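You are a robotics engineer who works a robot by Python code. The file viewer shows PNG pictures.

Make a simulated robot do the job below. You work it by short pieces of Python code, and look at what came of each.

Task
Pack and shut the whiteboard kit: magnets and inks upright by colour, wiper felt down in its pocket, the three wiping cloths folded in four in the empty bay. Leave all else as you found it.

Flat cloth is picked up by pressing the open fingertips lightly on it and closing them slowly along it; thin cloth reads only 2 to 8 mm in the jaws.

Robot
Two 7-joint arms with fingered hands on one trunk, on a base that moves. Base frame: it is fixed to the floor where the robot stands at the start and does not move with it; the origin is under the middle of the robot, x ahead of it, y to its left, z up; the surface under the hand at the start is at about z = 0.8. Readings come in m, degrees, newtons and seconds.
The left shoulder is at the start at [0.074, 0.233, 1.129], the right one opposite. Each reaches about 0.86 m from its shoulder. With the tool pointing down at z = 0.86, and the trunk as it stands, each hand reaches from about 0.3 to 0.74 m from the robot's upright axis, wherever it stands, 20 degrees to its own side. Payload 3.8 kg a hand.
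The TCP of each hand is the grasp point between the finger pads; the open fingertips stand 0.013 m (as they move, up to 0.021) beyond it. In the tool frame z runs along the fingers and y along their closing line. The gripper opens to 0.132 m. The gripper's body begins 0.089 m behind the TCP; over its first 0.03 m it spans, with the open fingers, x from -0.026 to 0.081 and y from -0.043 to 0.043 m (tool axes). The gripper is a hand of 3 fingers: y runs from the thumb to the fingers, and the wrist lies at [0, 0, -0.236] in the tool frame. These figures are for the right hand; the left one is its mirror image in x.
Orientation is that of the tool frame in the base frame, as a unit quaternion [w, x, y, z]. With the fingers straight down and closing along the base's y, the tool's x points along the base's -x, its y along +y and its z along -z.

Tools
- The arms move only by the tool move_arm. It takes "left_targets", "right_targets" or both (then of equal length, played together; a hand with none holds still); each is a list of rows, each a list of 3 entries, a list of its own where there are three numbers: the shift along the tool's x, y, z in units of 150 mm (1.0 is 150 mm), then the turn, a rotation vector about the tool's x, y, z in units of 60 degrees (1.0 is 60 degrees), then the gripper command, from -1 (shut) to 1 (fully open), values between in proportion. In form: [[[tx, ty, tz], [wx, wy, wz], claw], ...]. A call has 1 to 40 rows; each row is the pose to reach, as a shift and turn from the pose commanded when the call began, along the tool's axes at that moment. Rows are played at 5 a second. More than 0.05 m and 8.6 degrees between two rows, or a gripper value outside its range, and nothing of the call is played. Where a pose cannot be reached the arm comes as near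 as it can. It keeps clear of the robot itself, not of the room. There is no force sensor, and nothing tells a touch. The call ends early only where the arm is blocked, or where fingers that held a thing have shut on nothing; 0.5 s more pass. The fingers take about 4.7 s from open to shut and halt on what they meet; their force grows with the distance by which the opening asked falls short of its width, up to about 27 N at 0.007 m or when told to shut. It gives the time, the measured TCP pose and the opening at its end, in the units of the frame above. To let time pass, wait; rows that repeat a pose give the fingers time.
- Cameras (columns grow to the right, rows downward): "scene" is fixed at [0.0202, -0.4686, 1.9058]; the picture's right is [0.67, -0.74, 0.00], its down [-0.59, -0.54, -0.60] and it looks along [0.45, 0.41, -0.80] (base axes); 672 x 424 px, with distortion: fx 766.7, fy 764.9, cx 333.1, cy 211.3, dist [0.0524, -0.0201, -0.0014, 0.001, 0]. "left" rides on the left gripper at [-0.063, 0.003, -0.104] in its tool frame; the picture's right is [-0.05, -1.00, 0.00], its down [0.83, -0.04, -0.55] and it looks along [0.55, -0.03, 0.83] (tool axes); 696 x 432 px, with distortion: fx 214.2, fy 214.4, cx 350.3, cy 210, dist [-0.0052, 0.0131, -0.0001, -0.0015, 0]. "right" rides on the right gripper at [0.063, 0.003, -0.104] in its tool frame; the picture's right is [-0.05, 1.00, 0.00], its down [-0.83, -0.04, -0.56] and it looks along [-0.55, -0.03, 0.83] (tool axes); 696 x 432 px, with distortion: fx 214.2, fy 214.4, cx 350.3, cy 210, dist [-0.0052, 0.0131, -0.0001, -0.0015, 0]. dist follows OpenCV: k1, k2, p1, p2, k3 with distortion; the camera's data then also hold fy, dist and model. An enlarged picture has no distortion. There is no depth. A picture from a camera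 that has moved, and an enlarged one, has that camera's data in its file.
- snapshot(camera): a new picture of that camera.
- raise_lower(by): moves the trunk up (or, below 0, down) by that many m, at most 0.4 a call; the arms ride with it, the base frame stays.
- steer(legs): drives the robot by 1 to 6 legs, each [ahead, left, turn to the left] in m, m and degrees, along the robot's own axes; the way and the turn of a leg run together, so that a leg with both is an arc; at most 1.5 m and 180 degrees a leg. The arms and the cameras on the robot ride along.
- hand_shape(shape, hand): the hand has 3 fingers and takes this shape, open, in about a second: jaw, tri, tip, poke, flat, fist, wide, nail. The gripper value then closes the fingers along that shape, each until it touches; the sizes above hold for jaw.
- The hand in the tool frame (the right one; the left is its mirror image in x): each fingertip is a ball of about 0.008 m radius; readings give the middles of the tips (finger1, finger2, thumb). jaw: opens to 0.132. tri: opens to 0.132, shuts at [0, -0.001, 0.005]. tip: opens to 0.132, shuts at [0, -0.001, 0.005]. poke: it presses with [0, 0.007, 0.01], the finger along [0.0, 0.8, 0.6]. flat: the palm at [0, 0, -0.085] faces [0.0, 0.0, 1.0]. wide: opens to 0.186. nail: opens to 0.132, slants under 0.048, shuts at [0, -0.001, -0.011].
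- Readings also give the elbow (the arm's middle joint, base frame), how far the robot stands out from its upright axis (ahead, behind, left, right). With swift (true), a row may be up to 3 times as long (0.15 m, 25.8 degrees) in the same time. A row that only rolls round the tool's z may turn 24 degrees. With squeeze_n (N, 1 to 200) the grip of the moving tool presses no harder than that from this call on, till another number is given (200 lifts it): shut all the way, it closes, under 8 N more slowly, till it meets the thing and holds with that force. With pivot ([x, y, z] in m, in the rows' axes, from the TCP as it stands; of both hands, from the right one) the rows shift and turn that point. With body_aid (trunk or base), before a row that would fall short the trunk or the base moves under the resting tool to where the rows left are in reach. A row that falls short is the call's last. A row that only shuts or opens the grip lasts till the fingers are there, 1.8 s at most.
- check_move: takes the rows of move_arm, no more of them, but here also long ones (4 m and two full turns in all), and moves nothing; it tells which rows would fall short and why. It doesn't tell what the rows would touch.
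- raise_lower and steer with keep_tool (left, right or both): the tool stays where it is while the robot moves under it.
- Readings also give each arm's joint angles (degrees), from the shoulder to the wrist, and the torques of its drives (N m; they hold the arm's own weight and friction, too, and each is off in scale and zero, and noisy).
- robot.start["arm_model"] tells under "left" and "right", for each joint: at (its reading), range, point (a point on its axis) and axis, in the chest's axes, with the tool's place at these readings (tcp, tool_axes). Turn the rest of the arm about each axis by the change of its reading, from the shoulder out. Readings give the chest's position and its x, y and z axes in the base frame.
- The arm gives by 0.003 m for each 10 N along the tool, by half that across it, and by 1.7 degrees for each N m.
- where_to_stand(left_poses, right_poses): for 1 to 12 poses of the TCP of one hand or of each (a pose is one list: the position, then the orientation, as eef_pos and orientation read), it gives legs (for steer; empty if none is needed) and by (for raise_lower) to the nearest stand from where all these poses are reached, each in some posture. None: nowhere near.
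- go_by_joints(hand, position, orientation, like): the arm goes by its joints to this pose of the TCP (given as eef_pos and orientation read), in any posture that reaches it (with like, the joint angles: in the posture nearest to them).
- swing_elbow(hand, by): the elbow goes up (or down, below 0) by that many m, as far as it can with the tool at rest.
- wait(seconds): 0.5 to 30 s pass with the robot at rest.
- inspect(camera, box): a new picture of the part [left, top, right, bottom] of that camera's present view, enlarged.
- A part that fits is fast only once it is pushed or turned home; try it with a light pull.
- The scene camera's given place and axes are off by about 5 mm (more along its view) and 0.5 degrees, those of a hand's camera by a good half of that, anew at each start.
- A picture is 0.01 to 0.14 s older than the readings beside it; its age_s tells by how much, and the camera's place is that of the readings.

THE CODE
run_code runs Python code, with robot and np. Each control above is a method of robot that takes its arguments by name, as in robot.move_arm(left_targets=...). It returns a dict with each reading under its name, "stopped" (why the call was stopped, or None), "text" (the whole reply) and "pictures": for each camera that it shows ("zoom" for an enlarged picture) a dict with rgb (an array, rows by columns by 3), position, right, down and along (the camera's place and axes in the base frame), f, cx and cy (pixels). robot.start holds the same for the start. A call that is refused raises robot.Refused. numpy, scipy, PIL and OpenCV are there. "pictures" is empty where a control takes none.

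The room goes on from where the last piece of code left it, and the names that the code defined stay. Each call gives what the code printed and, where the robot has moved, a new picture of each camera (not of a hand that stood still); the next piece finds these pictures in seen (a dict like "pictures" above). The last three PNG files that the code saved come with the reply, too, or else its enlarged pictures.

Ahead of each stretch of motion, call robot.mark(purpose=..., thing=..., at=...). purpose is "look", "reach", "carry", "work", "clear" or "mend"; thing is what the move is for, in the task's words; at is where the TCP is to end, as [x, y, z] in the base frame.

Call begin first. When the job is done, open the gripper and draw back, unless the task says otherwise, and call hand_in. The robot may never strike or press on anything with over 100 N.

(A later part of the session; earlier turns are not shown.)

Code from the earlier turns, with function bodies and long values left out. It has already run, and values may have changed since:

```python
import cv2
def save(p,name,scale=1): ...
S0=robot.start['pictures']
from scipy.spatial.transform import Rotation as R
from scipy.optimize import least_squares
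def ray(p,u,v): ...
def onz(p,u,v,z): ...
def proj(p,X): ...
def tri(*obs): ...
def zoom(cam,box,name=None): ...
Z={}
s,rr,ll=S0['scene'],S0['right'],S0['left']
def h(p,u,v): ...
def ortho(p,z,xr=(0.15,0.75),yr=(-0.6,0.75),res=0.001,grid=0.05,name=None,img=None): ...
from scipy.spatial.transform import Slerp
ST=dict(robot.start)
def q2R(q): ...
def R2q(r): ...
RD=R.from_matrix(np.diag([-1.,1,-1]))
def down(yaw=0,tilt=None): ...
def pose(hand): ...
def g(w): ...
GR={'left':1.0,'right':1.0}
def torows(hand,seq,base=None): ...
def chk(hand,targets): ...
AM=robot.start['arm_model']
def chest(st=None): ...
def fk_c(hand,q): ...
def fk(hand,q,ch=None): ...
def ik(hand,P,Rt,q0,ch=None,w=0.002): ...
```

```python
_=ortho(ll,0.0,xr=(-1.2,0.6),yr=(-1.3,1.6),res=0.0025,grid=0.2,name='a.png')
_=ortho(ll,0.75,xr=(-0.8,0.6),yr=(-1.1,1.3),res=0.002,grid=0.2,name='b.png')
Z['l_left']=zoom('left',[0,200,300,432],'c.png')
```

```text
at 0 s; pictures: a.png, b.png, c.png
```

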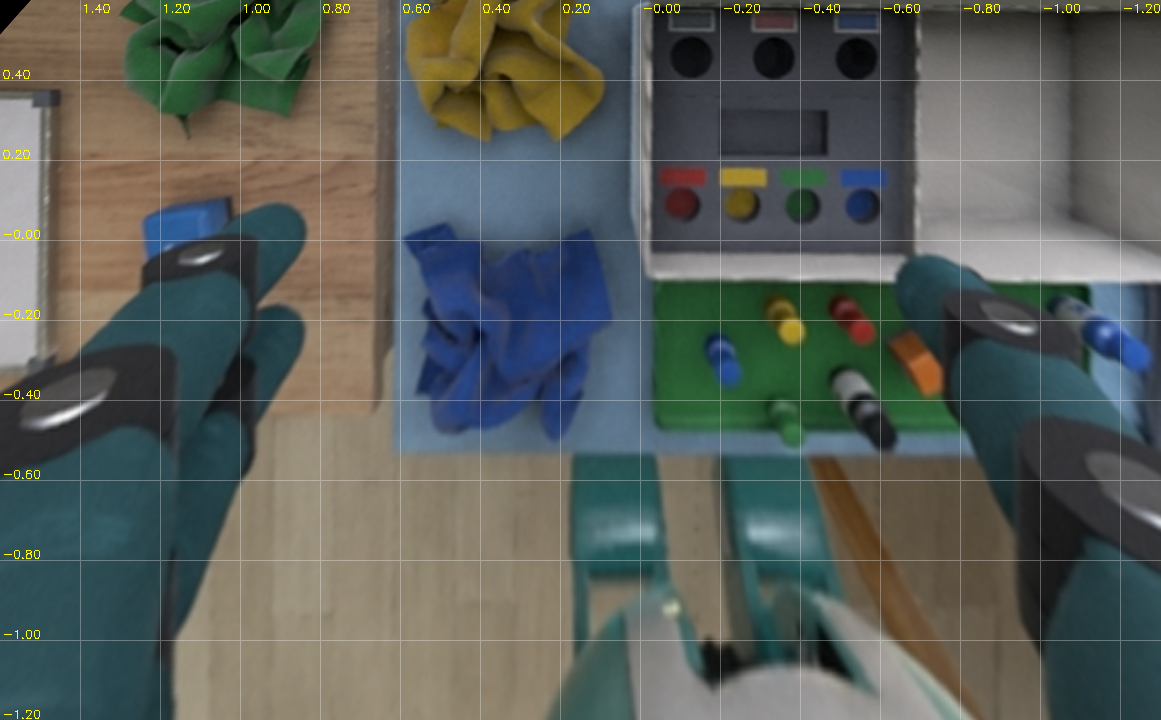

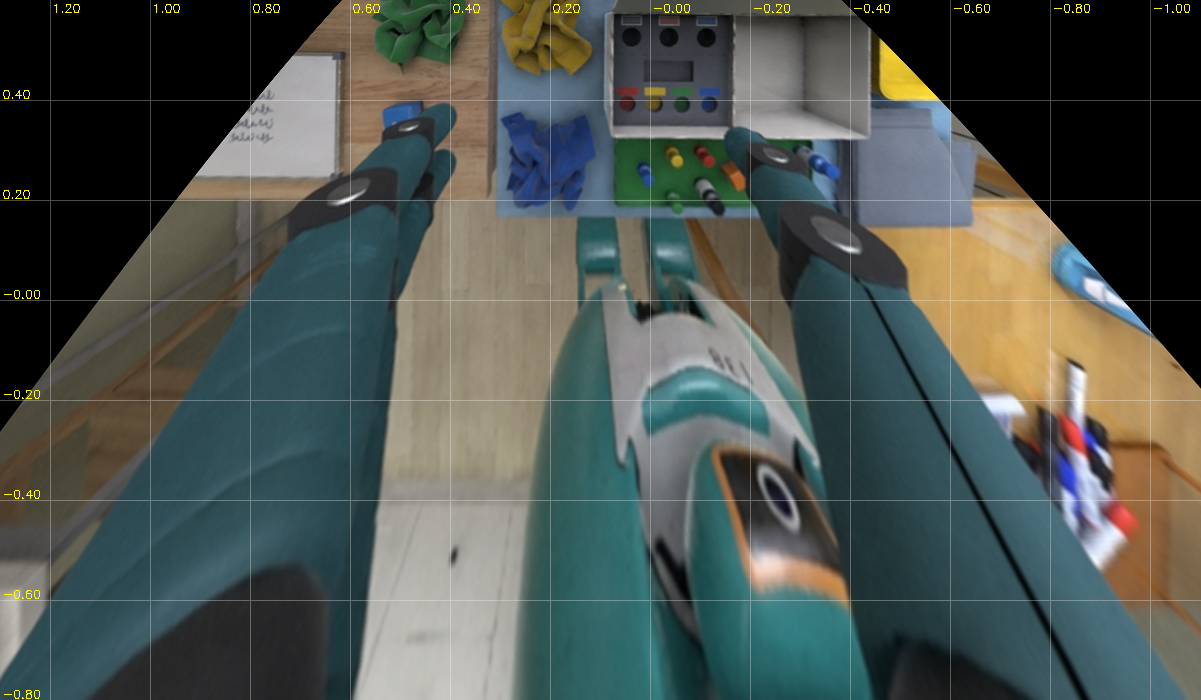

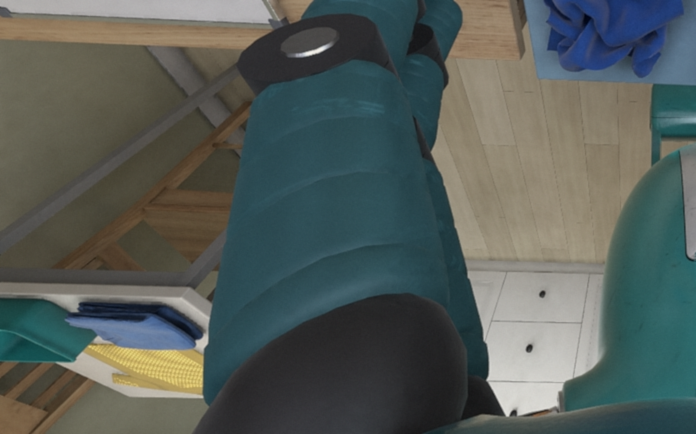

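```python
cp,cR=chest()
for base in ([-0.10,0.14],[-0.10,0.08]):
  ch=(cp+[base[0],base[1],0],cR)
  for yaw in (0,20):
    print('base',base,'yaw',yaw)
    for nm,P in dict(green=[0.262,-0.02,0.829],greenup=[0.262,-0.02,0.95],blue=[0.307,0.025,0.829],inkr=[0.29,-0.22,0.85],inkb=[0.338,-0.245,0.85],hred=[0.441,0.067,0.88],hk=[0.54,0.06,0.89],hku=[0.54,0.06,0.97],bay=[0.49,-0.17,0.83]).items():
        q,e,a=ik('right',np.array(P),down(yaw),[115,50,-70,90,-70,85,150],ch)
        print('  ',nm,np.round(q),round(e,3),round(a,1),fk('right',q,ch)[2][3])
```

```text
base [-0.1, 0.14] yaw 0
   green [  68.   57.  -45.  132. -105.  105.  172.] 0.0 0.0 [ 0.1935 -0.3028  0.9961]
   greenup [124.  75. -88. 133. -74.  79. 172.] 0.0 0.0 [ 0.193  -0.307   1.2351]
   blue [  81.   52.  -57.  120. -103.   98.  172.] 0.0 0.0 [ 0.2374 -0.2639  1.0308]
   inkr [ 94. 101. -85. 125. -87.  70. 135.] 0.0 0.0 [ 0.0714 -0.3971  1.1877]
   inkb [ 94.  97. -84. 112. -84.  71. 127.] 0.0 0.0 [ 0.0938 -0.3909  1.1787]
   hred [110.  46. -82.  86. -84.  83. 154.] 0.0 0.0 [ 0.2847 -0.186   1.1481]
   hk [112.  33. -82.  51. -82.  86. 131.] 0.0 0.0 [ 0.2977 -0.1148  1.1411]
   hku [119.  34. -80.  48. -80.  94. 130.] 0.0 0.0 [ 0.2937 -0.1078  1.1812]
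   bay [ 98.  66. -82.  77. -84.  78. 122.] 0.0 0.0 [ 0.2268 -0.2986  1.1268]
base [-0.1, 0.14] yaw 20
   green [ 98.  69. -82. 133. -97.  78. 157.] 0.0 0.0 [ 0.2182 -0.3087  1.13  ]
   greenup [111.  74. -72. 133. -76.  87. 154.] 0.0 0.0 [ 0.2034 -0.3132  1.1935]
   blue [101.  59. -82. 121. -94.  79. 155.] 0.0 0.0 [ 0.252  -0.2627  1.1259]
   inkr [ 94. 101. -85. 125. -87.  70. 115.] 0.0 0.0 [ 0.0714 -0.3971  1.1876]
   inkb [ 94.  97. -84. 112. -84.  71. 107.] 0.0 0.0 [ 0.0938 -0.391   1.1784]
   hred [110.  46. -81.  86. -85.  84. 134.] 0.0 0.0 [ 0.2847 -0.1862  1.1465]
   hk [112.  33. -82.  51. -83.  87. 111.] 0.0 0.0 [ 0.2978 -0.1149  1.1402]
   hku [119.  34. -80.  48. -80.  94. 110.] 0.0 0.0 [ 0.2938 -0.1079  1.1802]
   bay [ 98.  66. -81.  77. -85.  78. 102.] 0.0 0.0 [ 0.2267 -0.2988  1.1259]
base [-0.1, 0.08] yaw 0
   green [  66.   40.  -41.  127. -112.  115.  172.] 0.005 2.2 [ 0.2092 -0.2948  0.9405]
   greenup [ 150.   59. -116.  128.  -64.   59.  172.] 0.0 0.0 [ 0.1994 -0.2754  1.3289]
   blue [  74.   34.  -46.  115. -114.  113.  172.] 0.0 0.0 [ 0.2416 -0.2463  0.9576]
   inkr [ 95.  93. -82. 128. -89.  73. 147.] 0.0 0.0 [ 0.1121 -0.4437  1.1744]
   inkb [ 96.  90. -82. 117. -87.  73. 138.] 0.0 0.0 [ 0.1252 -0.438   1.1693]
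   hred [113.  36. -82.  79. -84.  83. 156.] 0.0 0.0 [ 0.2957 -0.1927  1.1469]
   hk [115.  22. -83.  39. -82.  87. 131.] 0.0 0.0 [ 0.2959 -0.1125  1.1372]
   hku [122.  22. -81.  35. -80.  94. 129.] 0.0 0.0 [ 0.2904 -0.1024  1.1779]
   bay [100.  61. -82.  78. -85.  78. 129.] 0.0 0.0 [ 0.2458 -0.3325  1.1248]
base [-0.1, 0.08] yaw 20
   green [101.  57. -82. 129. -97.  80. 165.] 0.0 0.0 [ 0.2571 -0.3139  1.1205]
   greenup [114.  62. -73. 129. -77.  87. 162.] 0.0 0.0 [ 0.2454 -0.3186  1.1936]
   blue [104.  48. -83. 115. -94.  79. 160.] 0.0 0.0 [ 0.2786 -0.2674  1.1217]
   inkr [ 95.  93. -82. 128. -89.  73. 127.] 0.0 0.0 [ 0.1121 -0.4437  1.1744]
   inkb [ 95.  90. -82. 117. -87.  74. 118.] 0.0 0.0 [ 0.1251 -0.4381  1.169 ]
   hred [112.  36. -82.  79. -84.  84. 136.] 0.0 0.0 [ 0.2958 -0.1929  1.1453]
   hk [115.  22. -82.  39. -82.  87. 111.] 0.0 0.0 [ 0.2959 -0.1125  1.1366]
   hku [121.  22. -80.  35. -80.  95. 109.] 0.0 0.0 [ 0.2905 -0.1024  1.1774]
   bay [100.  61. -82.  78. -86.  78. 109.] 0.0 0.0 [ 0.2457 -0.3327  1.1239]
at 0 s; pictures: none, as the robot has not moved
```

```python
LOG=[]
def upd(r):
    for k,v in r.items():
        if k not in('pictures','text'): ST[k]=v
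    if r.get('stopped'): print('STOPPED:',r['stopped'])
    return r
def rep(hand):
    p,r=pose(hand); d=(r*RD.inv())
    print(hand,'t',ST['time'],'pos',p,'rot',d.as_rotvec(degrees=True).round(1),'w',ST[hand+'_width'],'q',ST[hand+'_joint angles'])
robot.mark(purpose='reach',thing='blue magnet',at=[0.307,0.025,0.829])
r=upd(robot.steer(legs=[[-0.10,0.13,0]]))
print(ST['robot x, y, heading']);rep('left');rep('right')
P1=r['pictures']
print(P1.keys())
r=upd(robot.go_by_joints(hand='right',position=[0.32,0.0,1.0],orientation=R2q(down(20)),like=[118,58,-72,120,-75,90,152]))
rep('right');print(r['text'])
```

```text
[-0.0994, 0.1346, -0.1]
left t 2.2 pos [0.4039 0.2616 1.0741] rot [ 0.3  0.3 -0.5] w 0.1319 q [125.1, 58.8, -73.3, 90.6, -70.0, 101.8, -28.2]
right t 2.2 pos [ 0.2226 -0.0565  1.1405] rot [-0.2 -0.3 -0.3] w 0.1319 q [-5.1, 137.5, 67.3, 113.7, -41.0, 94.2, 152.7]
dict_keys([])
right t 6.9 pos [0.3198 0.0001 0.9999] rot [ 0.1 -0.1 20. ] w 0.1319 q [115.0, 65.8, -69.1, 116.7, -72.9, 94.2, 148.0]
time: 6.9
left_eef_pos: [0.4039, 0.2614, 1.0738]
left_orientation: [-0.003, 0.004, 1.0, 0.003]
left_width: 0.1319
left_shape: jaw
left_fingertips: [[-0.0112, 0.0741, 0.0048], [0.0124, 0.0739, 0.0053], [0.0003, -0.0745, 0.004]]
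left_joint angles: [124.9, 58.8, -73.4, 90.6, -70.0, 101.7, -28.3]
left_joint torques: [15.07, 2.67, 5.8, -1.62, -0.08, 0.03, 0.08]
left_elbow: [0.2449, 0.5041, 1.2421]
right_eef_pos: [0.3198, 0.0001, 0.9999]
right_orientation: [0.001, -0.174, 0.985, 0.001]
right_width: 0.1319
right_shape: jaw
right_fingertips: [[0.0118, 0.0738, 0.0055], [-0.0118, 0.0732, 0.0049], [0.0006, -0.075, 0.0048]]
right_joint angles: [115.0, 65.8, -69.1, 116.7, -72.9, 94.2, 148.0]
right_joint torques: [13.43, 3.79, 5.92, -1.01, 0.11, -0.09, -0.03]
right_elbow: [0.2299, -0.284, 1.2059]
trunk travel left (down, up): [-0.412, 0.07]
robot x, y, heading: [-0.0996, 0.1348, -0.1]
stands out: [0.59, 0.28, 0.44, 0.48]
chest position: [-0.0714, 0.1323, 1.1146]
chest axes: [[0.9271, -0.0012, -0.3747], [0.0014, 1.0, 0.0001], [0.3747, -0.0006, 0.9271]]
at 7 s; pictures: scene, right, left
```

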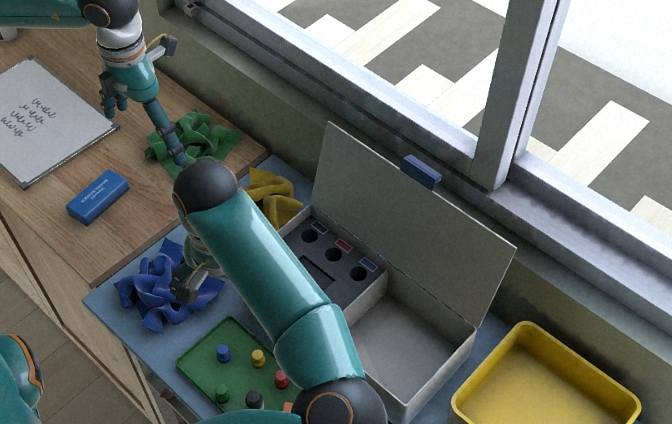

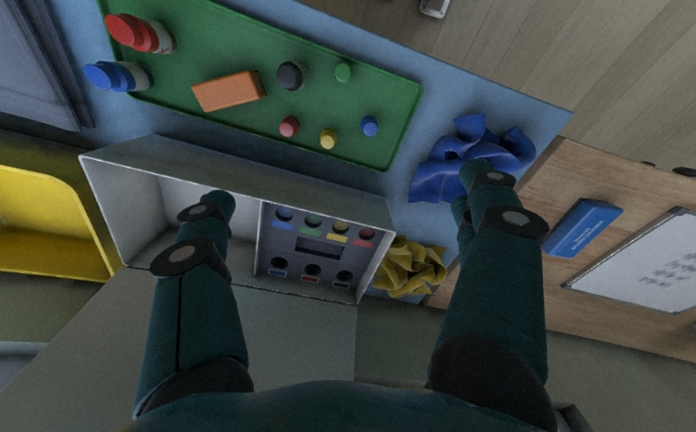

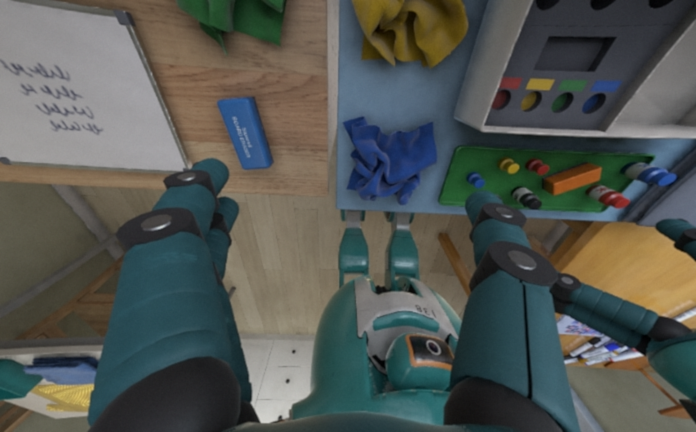

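```python
S1=dict(seen)
Z['r1_mag']=zoom('right',[265,52,395,160],'a.png')
Z['r1_box']=zoom('right',[250,195,400,300],'b.png')
Z['s1_box']=zoom('scene',[280,205,400,295],'c.png')
Z['r1_ink']=zoom('right',[70,0,280,130])
Z['l1_box']=zoom('left',[480,0,680,130])
Z['l1_tray']=zoom('left',[440,130,690,230])
Z['s1_mag']=zoom('scene',[195,335,305,410])
```

```text
at 7 s; pictures: a.png, b.png, c.png
```

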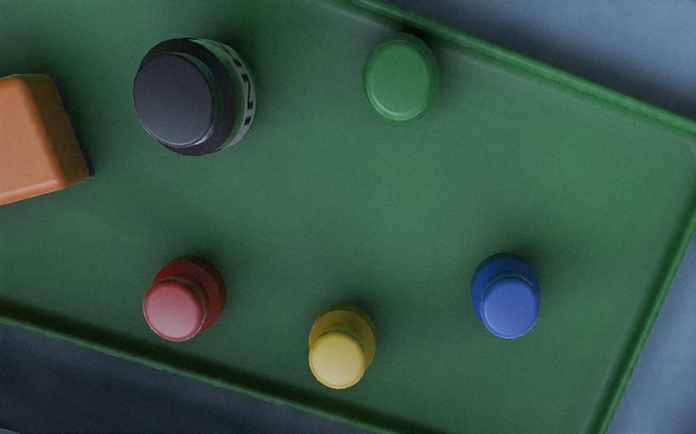

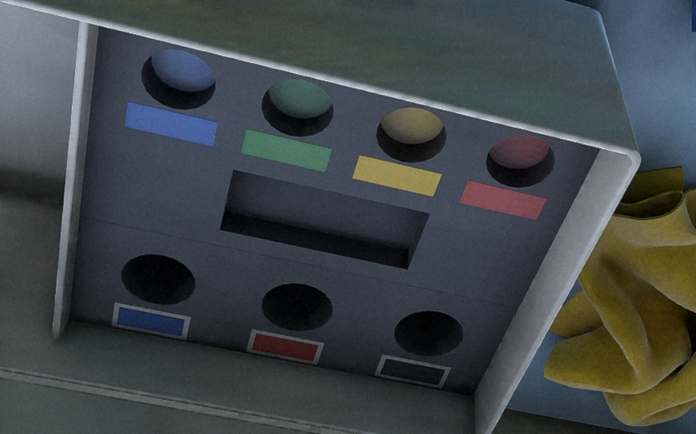

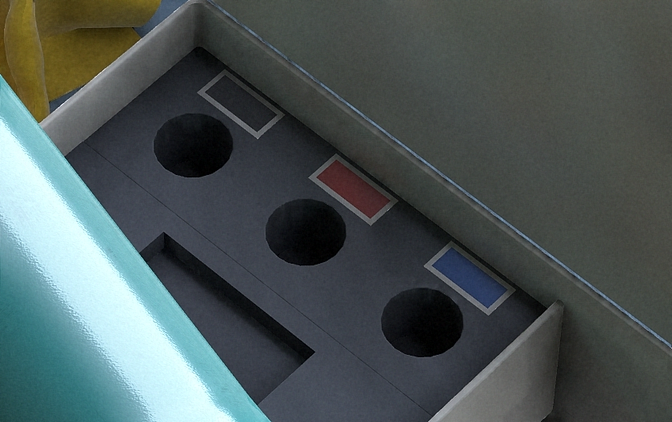

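```python
from scipy.ndimage import map_coordinates, gaussian_filter
def fitcirc(p,c,r,z,span=0.003,iters=3,arc=None,fixr=False,sig=1.0):
    img=np.stack([gaussian_filter(np.sqrt(p['rgb'][...,i].astype(float)),sig) for i in range(3)],-1)
    c=np.array(c[:2],float);th=np.linspace(0,2*np.pi,72,endpoint=False) if arc is None else np.radians(np.linspace(arc[0],arc[1],60))
    for it in range(iters):
        ds=np.linspace(-span,span,41)
        X=np.stack([c[0]+np.outer(np.cos(th),r+ds),c[1]+np.outer(np.sin(th),r+ds),np.full((len(th),len(ds)),z)],-1)
        uv=proj(p,X.reshape(-1,3))
        vals=np.stack([map_coordinates(img[...,i],[uv[:,1],uv[:,0]],order=1,mode='nearest') for i in range(3)],-1).reshape(len(th),len(ds),3)
        gr=np.linalg.norm(vals[:,2:]-vals[:,:-2],axis=-1);j=gr.argmax(1)+1
        E=X[np.arange(len(th)),j,:2]
        if fixr:
            res=least_squares(lambda v:np.linalg.norm(E-v[:2],axis=1)-r,c,loss='cauchy',f_scale=0.0002,x_scale=0.001);c=res.x
        else:
            res=least_squares(lambda v:np.linalg.norm(E-v[:2],axis=1)-v[2],[c[0],c[1],r],loss='cauchy',f_scale=0.0002,x_scale=0.001);c=res.x[:2];r=res.x[2]
        span=max(span*0.6,0.0008)
    return np.array([c[0],c[1],z]),r,float(np.mean(np.abs(res.fun)<0.0003))
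def drawc(p,circs,name,scale=1.5,gain=1.0):
    im=cv2.resize(np.clip(p['rgb']*gain,0,255).astype(np.uint8),None,fx=scale,fy=scale,interpolation=cv2.INTER_CUBIC)
    th=np.linspace(0,2*np.pi,36,endpoint=False)
    for c,r in circs:
        uv=(proj(p,np.stack([c[0]+r*np.cos(th),c[1]+r*np.sin(th),np.full(36,c[2])],1))+0.5)*scale-0.5
        for u,v in uv:
            if abs(u)<1e4 and abs(v)<1e4: cv2.circle(im,(int(round(u)),int(round(v))),1,(255,255,0),-1)
    save(im,name)
OBS=[]
def obs_c(key,view,uv,z,r,**k):
    p=Z[view];c,r,q=fitcirc(p,onz(p,*uv,z),r,z,**k);print(view,key,c,round(r,4),round(q,2))
    OBS.append((key,view,*proj(p,c)[0]));return c,r
cs=[obs_c(k,'r1_box',uv,0.863,r) for k,uv,r in [('h_blue',(178,78),.012),('h_green',(297,107),.012),('h_yel',(411,134),.012),('h_red',(520,160),.012),('ih_blue',(158,279),.015),('ih_red',(297,306),.015),('ih_black',(428,332),.015)]]
drawc(Z['r1_box'],cs,'a.png')
cs=[obs_c(k,'s1_box',uv,0.863,r) for k,uv,r in [('ih_blue',(422,322),.015),('ih_red',(306,232),.015),('ih_black',(193,145),.015)]]
cs=[obs_c(k,'fr_r',uv,0.863,r) for k,uv,r in [('h_blue',(372,143),.012),('h_green',(435,139),.012),('ih_blue',(362,267),.015),('ih_red',(439,264),.015)]]
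cs=[obs_c(k,'r1_mag',uv,z,r,span=0.0015) for k,uv,z,r in [('m_blue',(510,307),.828,.008),('m_yel',(337,359),.828,.008),('m_red',(173,311),.828,.008),('m_green',(398,82),.828,.008),('i_black',(172,99),.851,.0095)]]
drawc(Z['r1_mag'],cs,'b.png')
save(Z['s1_mag'],'c.png')
```

```text
r1_box h_blue [ 0.4478 -0.0572  0.863 ] 0.0121 0.96
r1_box h_green [ 0.4478 -0.0171  0.863 ] 0.0121 0.88
r1_box h_yel [0.4478 0.023  0.863 ] 0.0121 0.99
r1_box h_red [0.4478 0.0631 0.863 ] 0.0121 0.96
r1_box ih_blue [ 0.5465 -0.0525  0.863 ] 0.0141 0.89
r1_box ih_red [0.5464 0.0028 0.863 ] 0.0141 0.93
r1_box ih_black [0.5464 0.058  0.863 ] 0.0141 0.88
s1_box ih_blue [ 0.538  -0.0513  0.863 ] 0.0141 1.0
s1_box ih_red [0.5386 0.0033 0.863 ] 0.014 0.99
s1_box ih_black [0.5392 0.0579 0.863 ] 0.014 0.97
fr_r h_blue [ 0.445  -0.0567  0.863 ] 0.012 0.83
fr_r h_green [ 0.4449 -0.0166  0.863 ] 0.0119 0.76
fr_r ih_blue [ 0.5432 -0.0513  0.863 ] 0.0139 0.74
fr_r ih_red [0.5429 0.0038 0.863 ] 0.0139 0.74
r1_mag m_blue [0.3144 0.0231 0.828 ] 0.0086 0.58
r1_mag m_yel [ 0.3454 -0.0243  0.828 ] 0.0087 0.75
r1_mag m_red [ 0.3459 -0.0769  0.828 ] 0.0083 0.57
r1_mag m_green [ 0.268  -0.0262  0.828 ] 0.0086 0.64
r1_mag i_black [ 0.2873 -0.0785  0.851 ] 0.0098 0.6
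at 7 s; pictures: a.png, b.png, c.png
```

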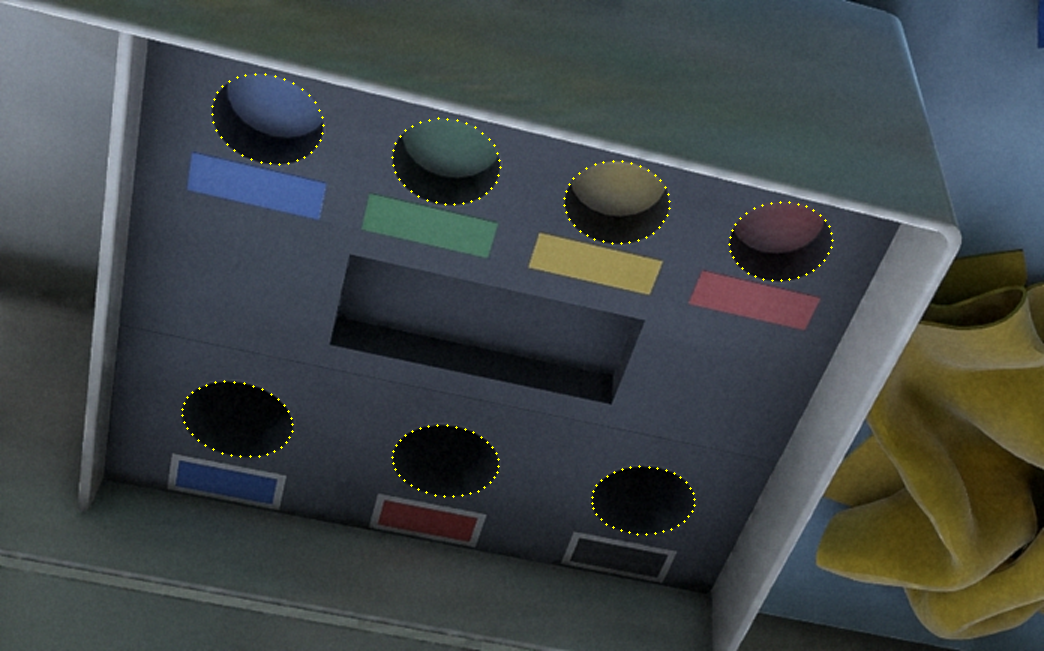

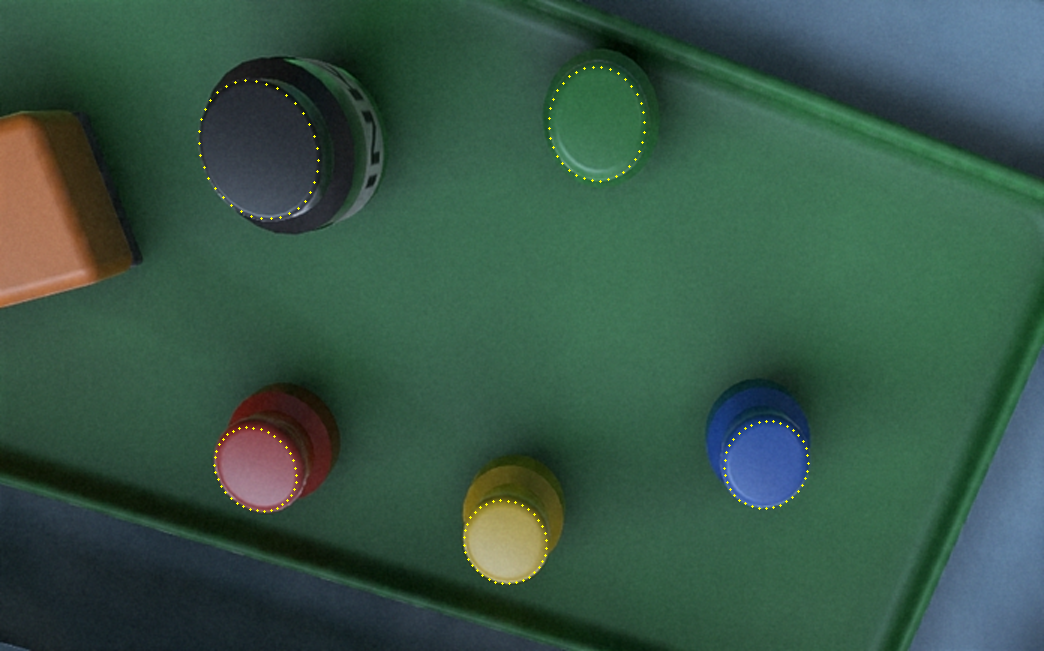

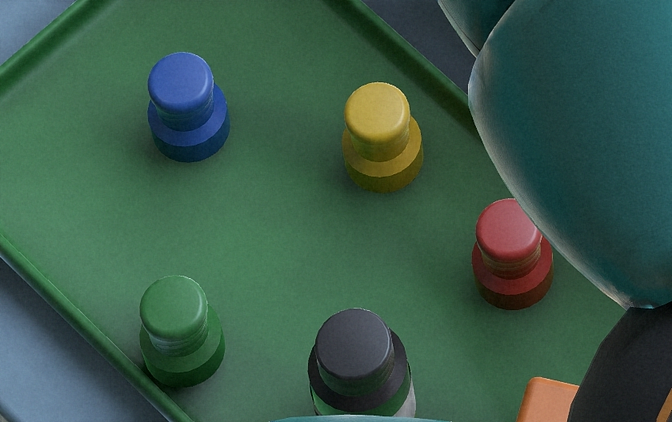

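```python
def rounded(pts,rad):
    pts=[np.array(p,float) for p in pts];out=[pts[0]]
    for i in range(1,len(pts)-1):
        a,b,c=pts[i-1],pts[i],pts[i+1];la=np.linalg.norm(a-b);lc=np.linalg.norm(c-b)
        if la<1e-6 or lc<1e-6: out.append(b);continue
        rr_=rad[i-1] if np.ndim(rad) else rad
        ra=min(rr_,la*(0.5 if i>1 else 0.9));rc=min(rr_,lc*(0.5 if i<len(pts)-2 else 0.9))
        A=b+(a-b)/la*ra;C=b+(c-b)/lc*rc
        for t in np.linspace(0,1,12): out.append((1-t)**2*A+2*t*(1-t)*b+t*t*C)
    out.append(pts[-1]);return np.array(out)
def ease(n,k=0.25):
    t=(np.arange(n)+0.5)/n;v=np.minimum(1,np.minimum(t,1-t)/k) if k>0 else np.ones(n);s=np.cumsum(v);return s/s[-1]
def path(hand,pts,rot=None,w=None,v=0.18,rad=0.04,n=None,start=None,rwin=(0,1),wwin=(0,1),k=0.25):
    p0,r0=pose(hand) if start is None else start[:2]
    c0=GR[hand] if start is None else start[2]
    rot=r0 if rot is None else rot;c1=c0 if w is None else g(w)
    C=rounded([p0]+list(pts),rad);L=np.r_[0,np.cumsum(np.linalg.norm(np.diff(C,axis=0),axis=1))]
    ang=np.degrees((r0.inv()*rot).magnitude())
    if n is None: n=int(np.ceil(max(L[-1]/(v*0.2),ang/7.5/(rwin[1]-rwin[0]),1)/(1-k)))
    sl=Slerp([0,1],R.concatenate([r0,rot]));out=[]
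    for i,s_ in enumerate(ease(n,k)):
        P=np.array([np.interp(s_*L[-1],L,C[:,j]) for j in range(3)]) if L[-1]>1e-7 else C[-1]
        fr=np.clip((s_-rwin[0])/(rwin[1]-rwin[0]),0,1);fw=np.clip(((i+1)/n-wwin[0])/(wwin[1]-wwin[0]),0,1)
        out.append((P,sl(fr),c0+(c1-c0)*fw))
    return out
def play(left=None,right=None,**kw):
    seqs={k:v for k,v in(('left',left),('right',right)) if v}
    n=max(len(v) for v in seqs.values())
    for k in seqs: seqs[k]=list(seqs[k])+[seqs[k][-1]]*(n-len(seqs[k]))
    r=None
    for i in range(0,n,40):
        r=upd(robot.move_arm(**{k+'_targets':torows(k,v[i:i+40]) for k,v in seqs.items()},**kw))
        for k,v in seqs.items(): GR[k]=v[i:i+40][-1][2]
        if r.get('stopped'): break
    for k,v in seqs.items():
        e=pose(k)[0]-v[-1][0]
        print(k,'t',ST['time'],'pos',pose(k)[0],'err_mm',(e*1000).round(1),'rot',(pose(k)[1]*RD.inv()).as_rotvec(degrees=True).round(1),'w',ST[k+'_width'])
    return r
def grip(hand,w,n=1,**kw):
    p,r=pose(hand);return play(**{hand:[(p,r,g(w))]*n},**kw)
p=Z['r1_box']
for z in(0.855,0.853,0.851): print(z,onz(p,299,119,z),onz(p,320,238,z))
print(onz(p,297,136,0.863),onz(p,316,249,0.863))
print([onz(p,*uv,0.863) for uv in[(233,170),(430,213),(409,269),(220,230)]])
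M={'blue':np.array([0.3138,0.023]),'yel':np.array([0.3445,-0.0243]),'red':np.array([0.345,-0.0763]),'green':np.array([0.268,-0.026])}
r=play(right=path('right',[[*M['blue'],0.862]],rot=down(20),w=0.042,n=15))
Z['r2']=zoom('right',[270,90,430,230],'a.png')
print(ST['right_fingertips'])
```

```text
0.855 [ 0.4586 -0.0154  0.855 ] [0.5137 0.0042 0.855 ]
0.853 [ 0.4602 -0.0154  0.853 ] [0.5158 0.0044 0.853 ]
0.851 [ 0.4618 -0.0153  0.851 ] [0.5178 0.0046 0.851 ]
[ 0.4597 -0.0147  0.863 ] [0.5118 0.0032 0.863 ]
[array([ 0.4816, -0.0335,  0.863 ]), array([0.4811, 0.0396, 0.863 ]), array([0.5119, 0.0401, 0.863 ]), array([ 0.5125, -0.0333,  0.863 ])]
right t 10.4 pos [0.3134 0.0223 0.8622] err_mm [-0.4 -0.7  0.2] rot [ 0.1 -0.1 20. ] w 0.0412
[[0.0115, 0.03, 0.0059], [-0.0127, 0.0302, 0.0046], [-0.0004, -0.0281, 0.0038]]
at 10 s; pictures: scene, right, a.png
```

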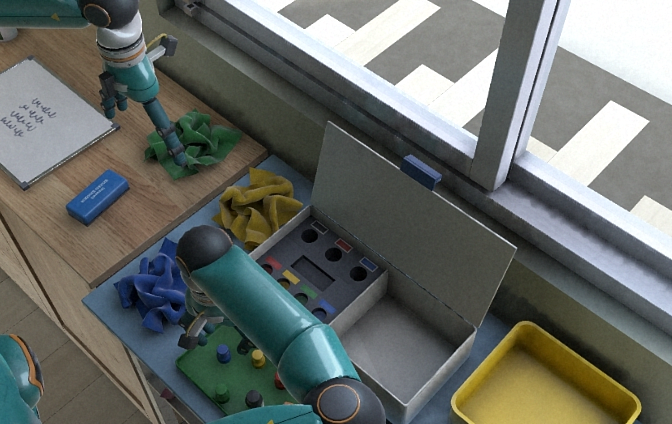

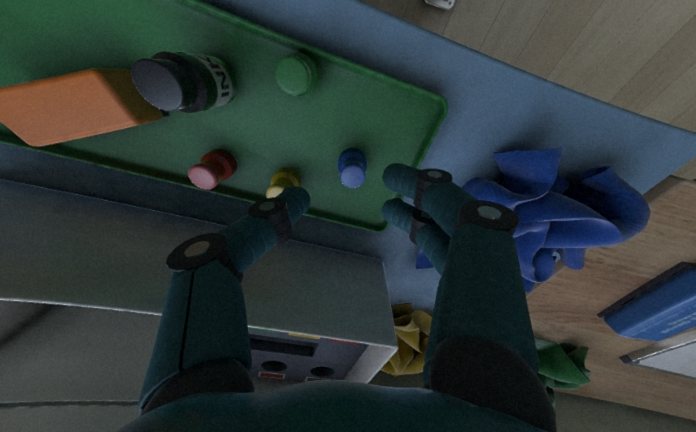

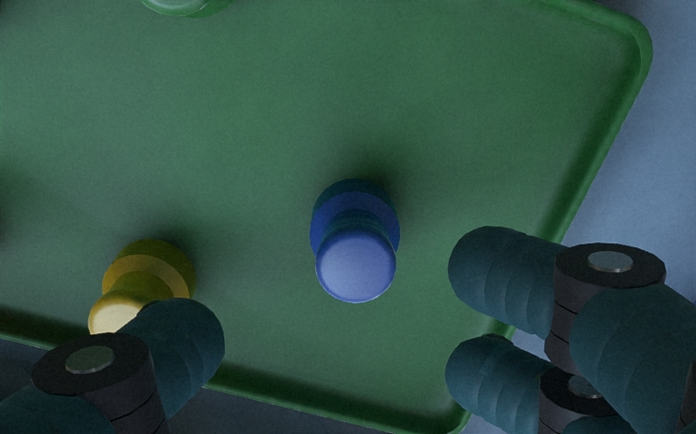

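```python
def tips(hand):
    p,r=pose(hand);return p+r.apply(np.array(ST[hand+'_fingertips']))
p=Z['r2'];T=tips('right');print(proj(p,T),p['f'],[p['f']*0.008/((t-p['position'])@p['along']) for t in T])
c,r_=obs_c('m_blue','r2',(356,266),0.829,0.0085,span=0.001)
c2,r2,q=fitcirc(p,onz(p,355,236,0.811),0.0105,0.811,span=0.001,arc=(80,320));print(c2,r2,q)
c3,r3,q=fitcirc(p,c2+[0.000,0,0],0.0105,0.803,span=0.001,arc=(140,260),fixr=True);print(c3,r3,q)
print(tri(*[(Z[v],u,w) for k,v,u,w in OBS if k=='m_blue']))
im=cv2.resize(np.clip(p['rgb']*1.8,0,255).astype(np.uint8),None,fx=2,fy=2,interpolation=cv2.INTER_CUBIC)
for t,(u,v) in zip(T,proj(p,T)):
    cv2.circle(im,(int(u*2),int(v*2)),int(2*p['f']*0.008/((t-p['position'])@p['along'])),(255,255,0),1)
save(im,'a.png')
drawc(p,[(c,r_),(c2,r2),(c3,r3)],'b.png',gain=1.6,scale=2)
```

```text
[[519.9515 261.7321]
 [511.0386 377.0884]
 [207.8081 338.6076]] 664.6 [np.float64(44.54931057300841), np.float64(40.37367020098476), np.float64(42.24822555508232)]
r2 m_blue [0.3148 0.0233 0.829 ] 0.0082 0.72
[0.3139 0.0226 0.811 ] 0.011167364433201665 0.8833333333333333
[0.3126 0.0221 0.803 ] 0.0105 1.0
(array([0.3136, 0.0227, 0.8317]), [0.0002, 0.0002])
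at 10 s; pictures: a.png, b.png
```

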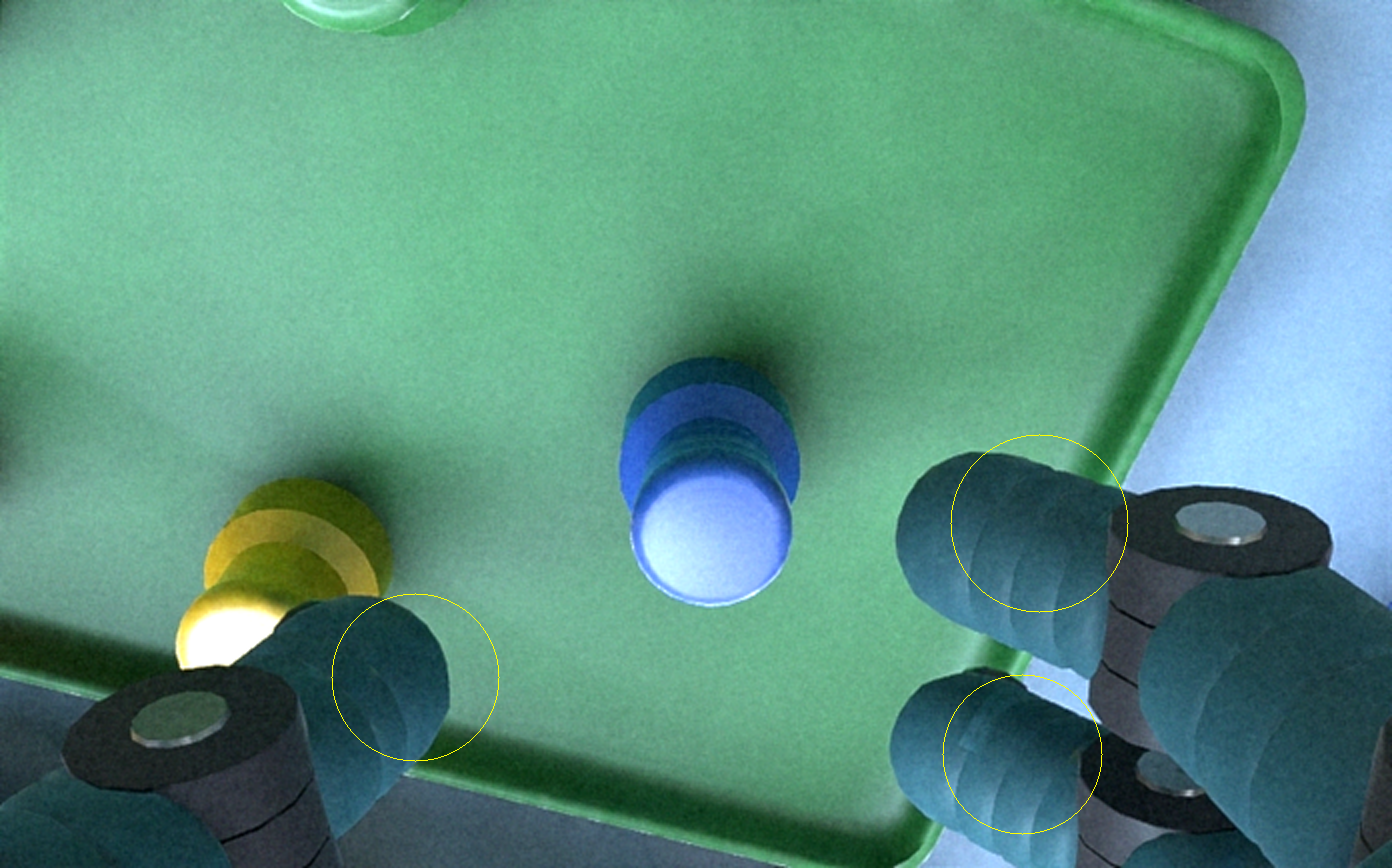

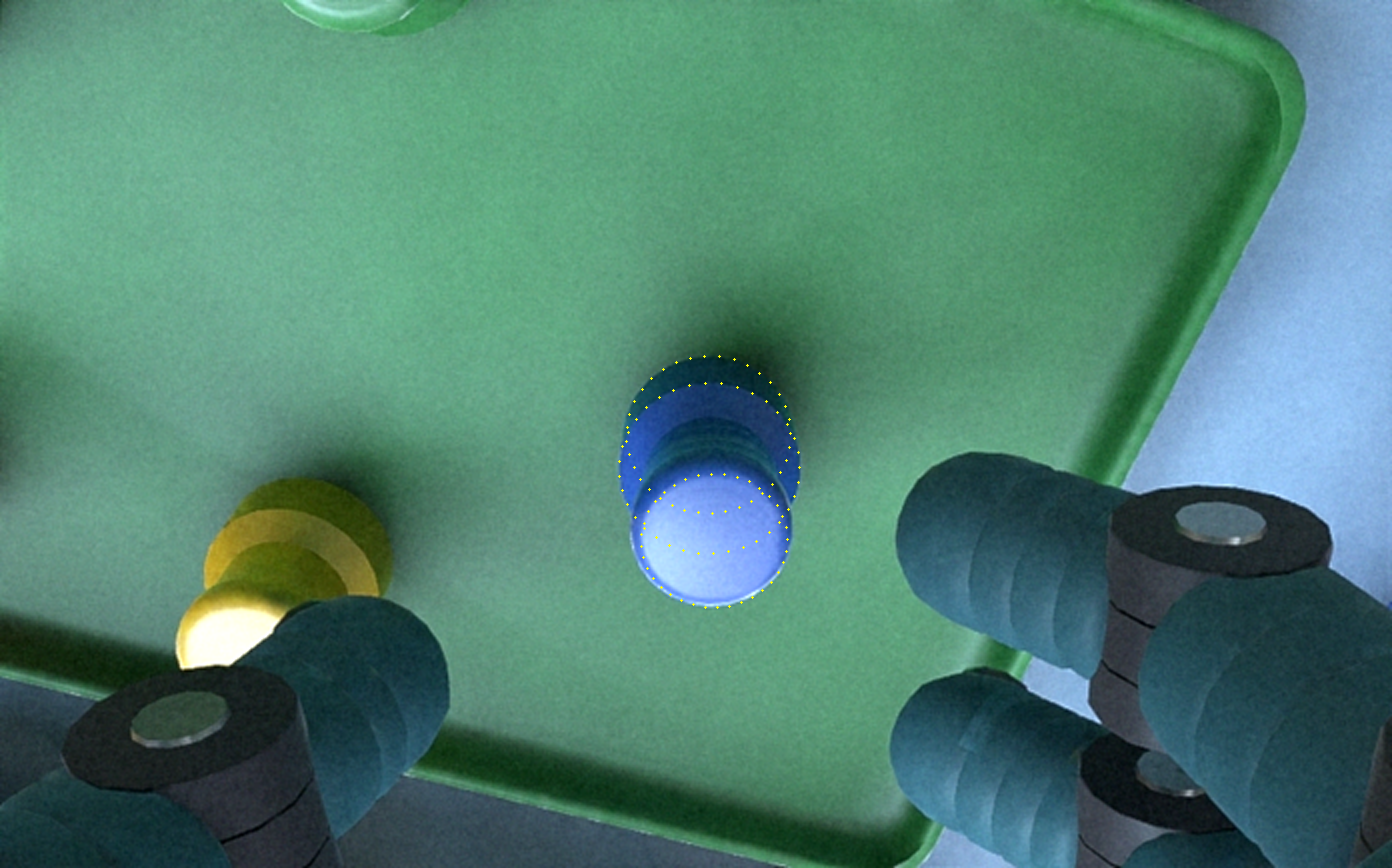

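```python
CAMOFF={'right':np.array([0.0004,0.0049,0.]),'left':np.zeros(3)}
def fixcam(p,cam):
    p=dict(p)
    if cam in CAMOFF:
        tp,tr=pose(cam);p['position']=np.array(p['position'])+tr.apply(CAMOFF[cam]);p['tp']=tp;p['tr']=tr
    return p
def zoom(cam,box,name=None,gain=1.0):
    p=fixcam(robot.inspect(camera=cam,box=[int(b) for b in box])['pictures']['zoom'],cam)
    if name: save(np.clip(p['rgb']*gain,0,255).astype(np.uint8),name)
    return p
def snap(cam): return fixcam(robot.snapshot(camera=cam)['pictures'][cam],cam)
def intool(p,u,v,x):
    o,d=ray(p,u,v);o=p['tr'].inv().apply(o-p['tp']);d=p['tr'].inv().apply(d);return o+d*(x-o[0])/d[0]
p=fixcam(Z['r2'],'right');f=fixcam(seen['right'],'right')
print('tips',intool(p,492,270,0.0115),intool(p,484,372,-0.0127),intool(p,183,341,0))
print('knuckle1',intool(p,610,261,0.0205),intool(p,588,386,-0.0037),intool(p,89,360,0.009))
print('knuckle2',intool(f,490,212,0.0225),intool(f,196,249,0.011))
f0=dict(S0['right']);f0['tp']=np.array(robot.start['right_eef_pos']);f0['tr']=q2R(robot.start['right_orientation']);f0['position']=f0['position']+f0['tr'].apply(CAMOFF['right'])
print('open',intool(f0,495,175,0.0205),intool(f0,516,218,0.0225),intool(f0,198,210,0.009),intool(f0,182,254,0.011))
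p=Z['r1_box']
print('walls')
for z in(0.890,0.893,0.896): print(z,onz(p,626,158,z),onz(p,300,78,z),onz(p,520,363,z),onz(p,85,30,z),onz(p,58,330,z))
print('foam edge',onz(p,597,152,.8638),onz(p,476,393,.8638),onz(p,98,28,.8638),onz(p,70,320,.8638))
print(tri((Z['r1_box'],635,158),(Z['fr_r'],649,97),h(s,477,529)))
Z['s2_box']=zoom('scene',[240,195,490,424],'a.png',1.3)
```

```text
tips [0.0115 0.0296 0.0039] [-0.0127  0.0303  0.0074] [ 0.     -0.0278  0.0033]
knuckle1 [ 0.0205  0.0431 -0.0138] [-0.0037  0.0442 -0.0114] [ 0.009  -0.0368 -0.0166]
knuckle2 [ 0.0225  0.0494 -0.0479] [ 0.011  -0.052  -0.0473]
open [ 0.0205  0.0679 -0.0178] [ 0.0225  0.0546 -0.0518] [ 0.009  -0.0703 -0.0178] [ 0.011  -0.0559 -0.0498]
walls
0.89 [0.4158 0.0852 0.89  ] [ 0.4156 -0.0188  0.89  ] [0.5203 0.0869 0.89  ] [ 0.4171 -0.0806  0.89  ] [ 0.5517 -0.0806  0.89  ]
0.893 [0.4136 0.0837 0.893 ] [ 0.4134 -0.0189  0.893 ] [0.5166 0.0854 0.893 ] [ 0.4149 -0.0797  0.893 ] [ 0.5476 -0.0798  0.893 ]
0.896 [0.4114 0.0823 0.896 ] [ 0.4112 -0.0189  0.896 ] [0.513  0.0839 0.896 ] [ 0.4127 -0.0789  0.896 ] [ 0.5435 -0.0789  0.896 ]
foam edge [0.4353 0.0873 0.8638] [0.577  0.0885 0.8638] [ 0.4344 -0.0841  0.8638] [ 0.5797 -0.0837  0.8638]
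(array([0.4083, 0.0838, 0.8975]), [0.001, 0.0016, 0.0017])
at 10 s; pictures: a.png
```

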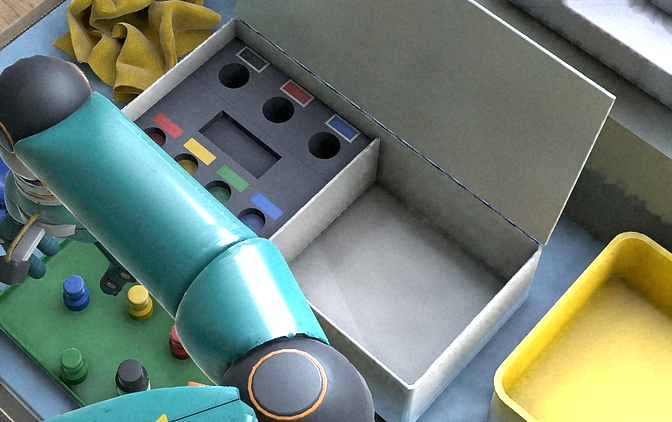

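```python
tgt=np.array([0.3124,0.0236,0.8325])
seq=path('right',[tgt],rot=down(20),w=0.026,n=5)
seq+=[(tgt,down(20),-1.0)]
r=play(right=seq,squeeze_n=8)
print(r['text'][:200]);print(ST['right_fingertips'])
Z['r3']=zoom('right',[270,110,430,250],'a.png',1.8)
```

```text
right t 13.3 pos [0.3128 0.0239 0.8332] err_mm [0.4 0.3 0.7] rot [-0.2  0.3 20.1] w 0.0073
time: 13.3
left_eef_pos: [0.4039, 0.2614, 1.074]
left_orientation: [-0.003, 0.004, 1.0, 0.003]
left_width: 0.1319
left_shape: jaw
left_fingertips: [[-0.0112, 0.0741, 0.0048], [0.0124, 0.0739, 0.0053],
[[0.0122, 0.0144, 0.0062], [-0.0127, 0.0108, 0.0048], [0.0001, -0.0121, 0.005]]
at 13 s; pictures: scene, right, a.png
```

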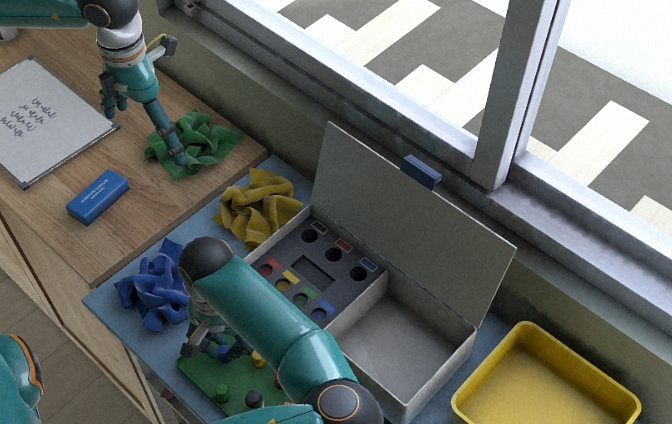

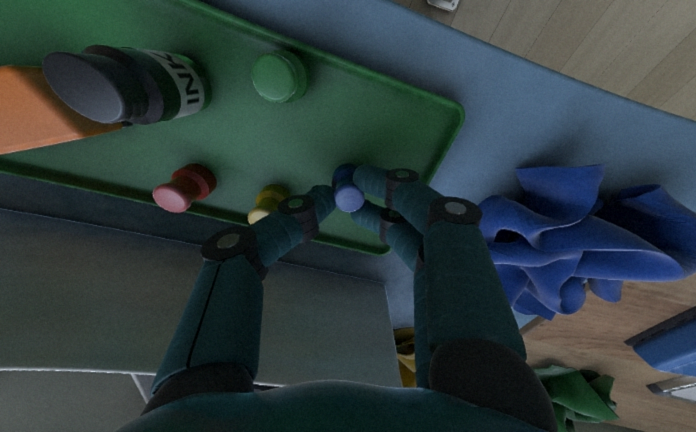

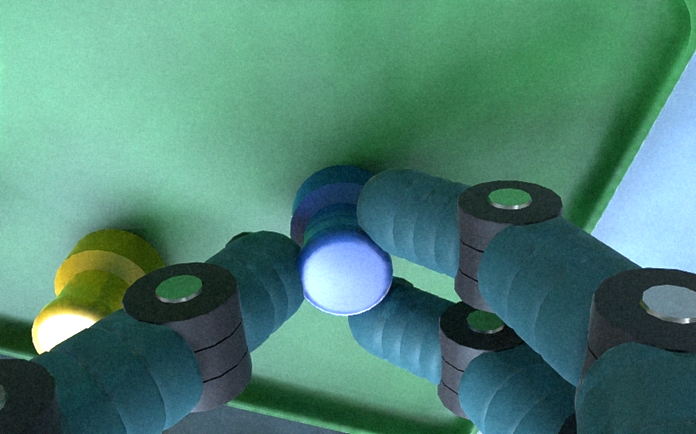

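```python
p=Z['r3'];f=fixcam(seen['right'],'right')
c,r_,q=fitcirc(p,onz(p,346,270,0.8317),0.0082,0.8317,span=0.001);print(c,r_,q)
c2,r2,q=fitcirc(p,c,0.011,0.812,span=0.0012,arc=(170,300),fixr=True);print(c2,r2,q)
c3,r3,q=fitcirc(p,c,0.011,0.8035,span=0.0012,arc=(150,260),fixr=True);print(c3,r3,q)
drawc(p,[(c,r_),(c2,r2),(c3,r3)],'b.png',gain=1.6,scale=2)
print('in tool',p['tr'].inv().apply(c-p['tp']),p['tr'].inv().apply(c3-p['tp']))
print('k1',intool(p,510,198,0.0212),intool(p,485,321,-0.0037),intool(p,179,289,0.009))
print('k2',intool(f,455,207,0.0232),intool(f,228,240,0.011))
print('k1 rim',intool(p,458,200,0.0212),intool(p,562,205,0.0212),intool(p,123,303,.009),intool(p,238,285,.009))
print('tips',intool(p,400,211,0.0122),intool(p,388,317,-0.0127),intool(p,262,272,0))
print(ST['right_fingertips'])
print(tri((Z['s2_box'],378,139),(Z['r1_box'],58,335),(Z['fr_r'],314,313)))
print(tri((Z['s2_box'],411,388),(Z['fr_r'],50,130),(fixcam(S1['right'],'x'),80,157)))
```

```text
[0.3116 0.0268 0.8317] 0.008334634787036254 0.6111111111111112
[0.3122 0.0259 0.812 ] 0.011 0.8333333333333334
[0.3118 0.0257 0.8035] 0.011 0.9166666666666666
in tool [0.0001 0.0032 0.0015] [0.0001 0.0021 0.0297]
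k1 [ 0.0212  0.0286 -0.0128] [-0.0037  0.0271 -0.0089] [ 0.009  -0.0231 -0.0145]
k2 [ 0.0232  0.0393 -0.0448] [ 0.011  -0.0427 -0.0426]
k1 rim [ 0.0212  0.0209 -0.0126] [ 0.0212  0.0354 -0.016 ] [ 0.009  -0.0312 -0.0179] [ 0.009  -0.0137 -0.0141]
tips [0.0122 0.0132 0.0035] [-0.0127  0.0108  0.0067] [ 0.     -0.0131  0.0052]
[[0.0122, 0.0144, 0.0062], [-0.0127, 0.0108, 0.0048], [0.0001, -0.0121, 0.005]]
(array([ 0.5701, -0.0856,  0.8776]), [0.0029, 0.002, 0.0017])
(array([ 0.4099, -0.254 ,  0.8925]), [0.0045, 0.0021, 0.0033])
at 13 s; pictures: b.png
```

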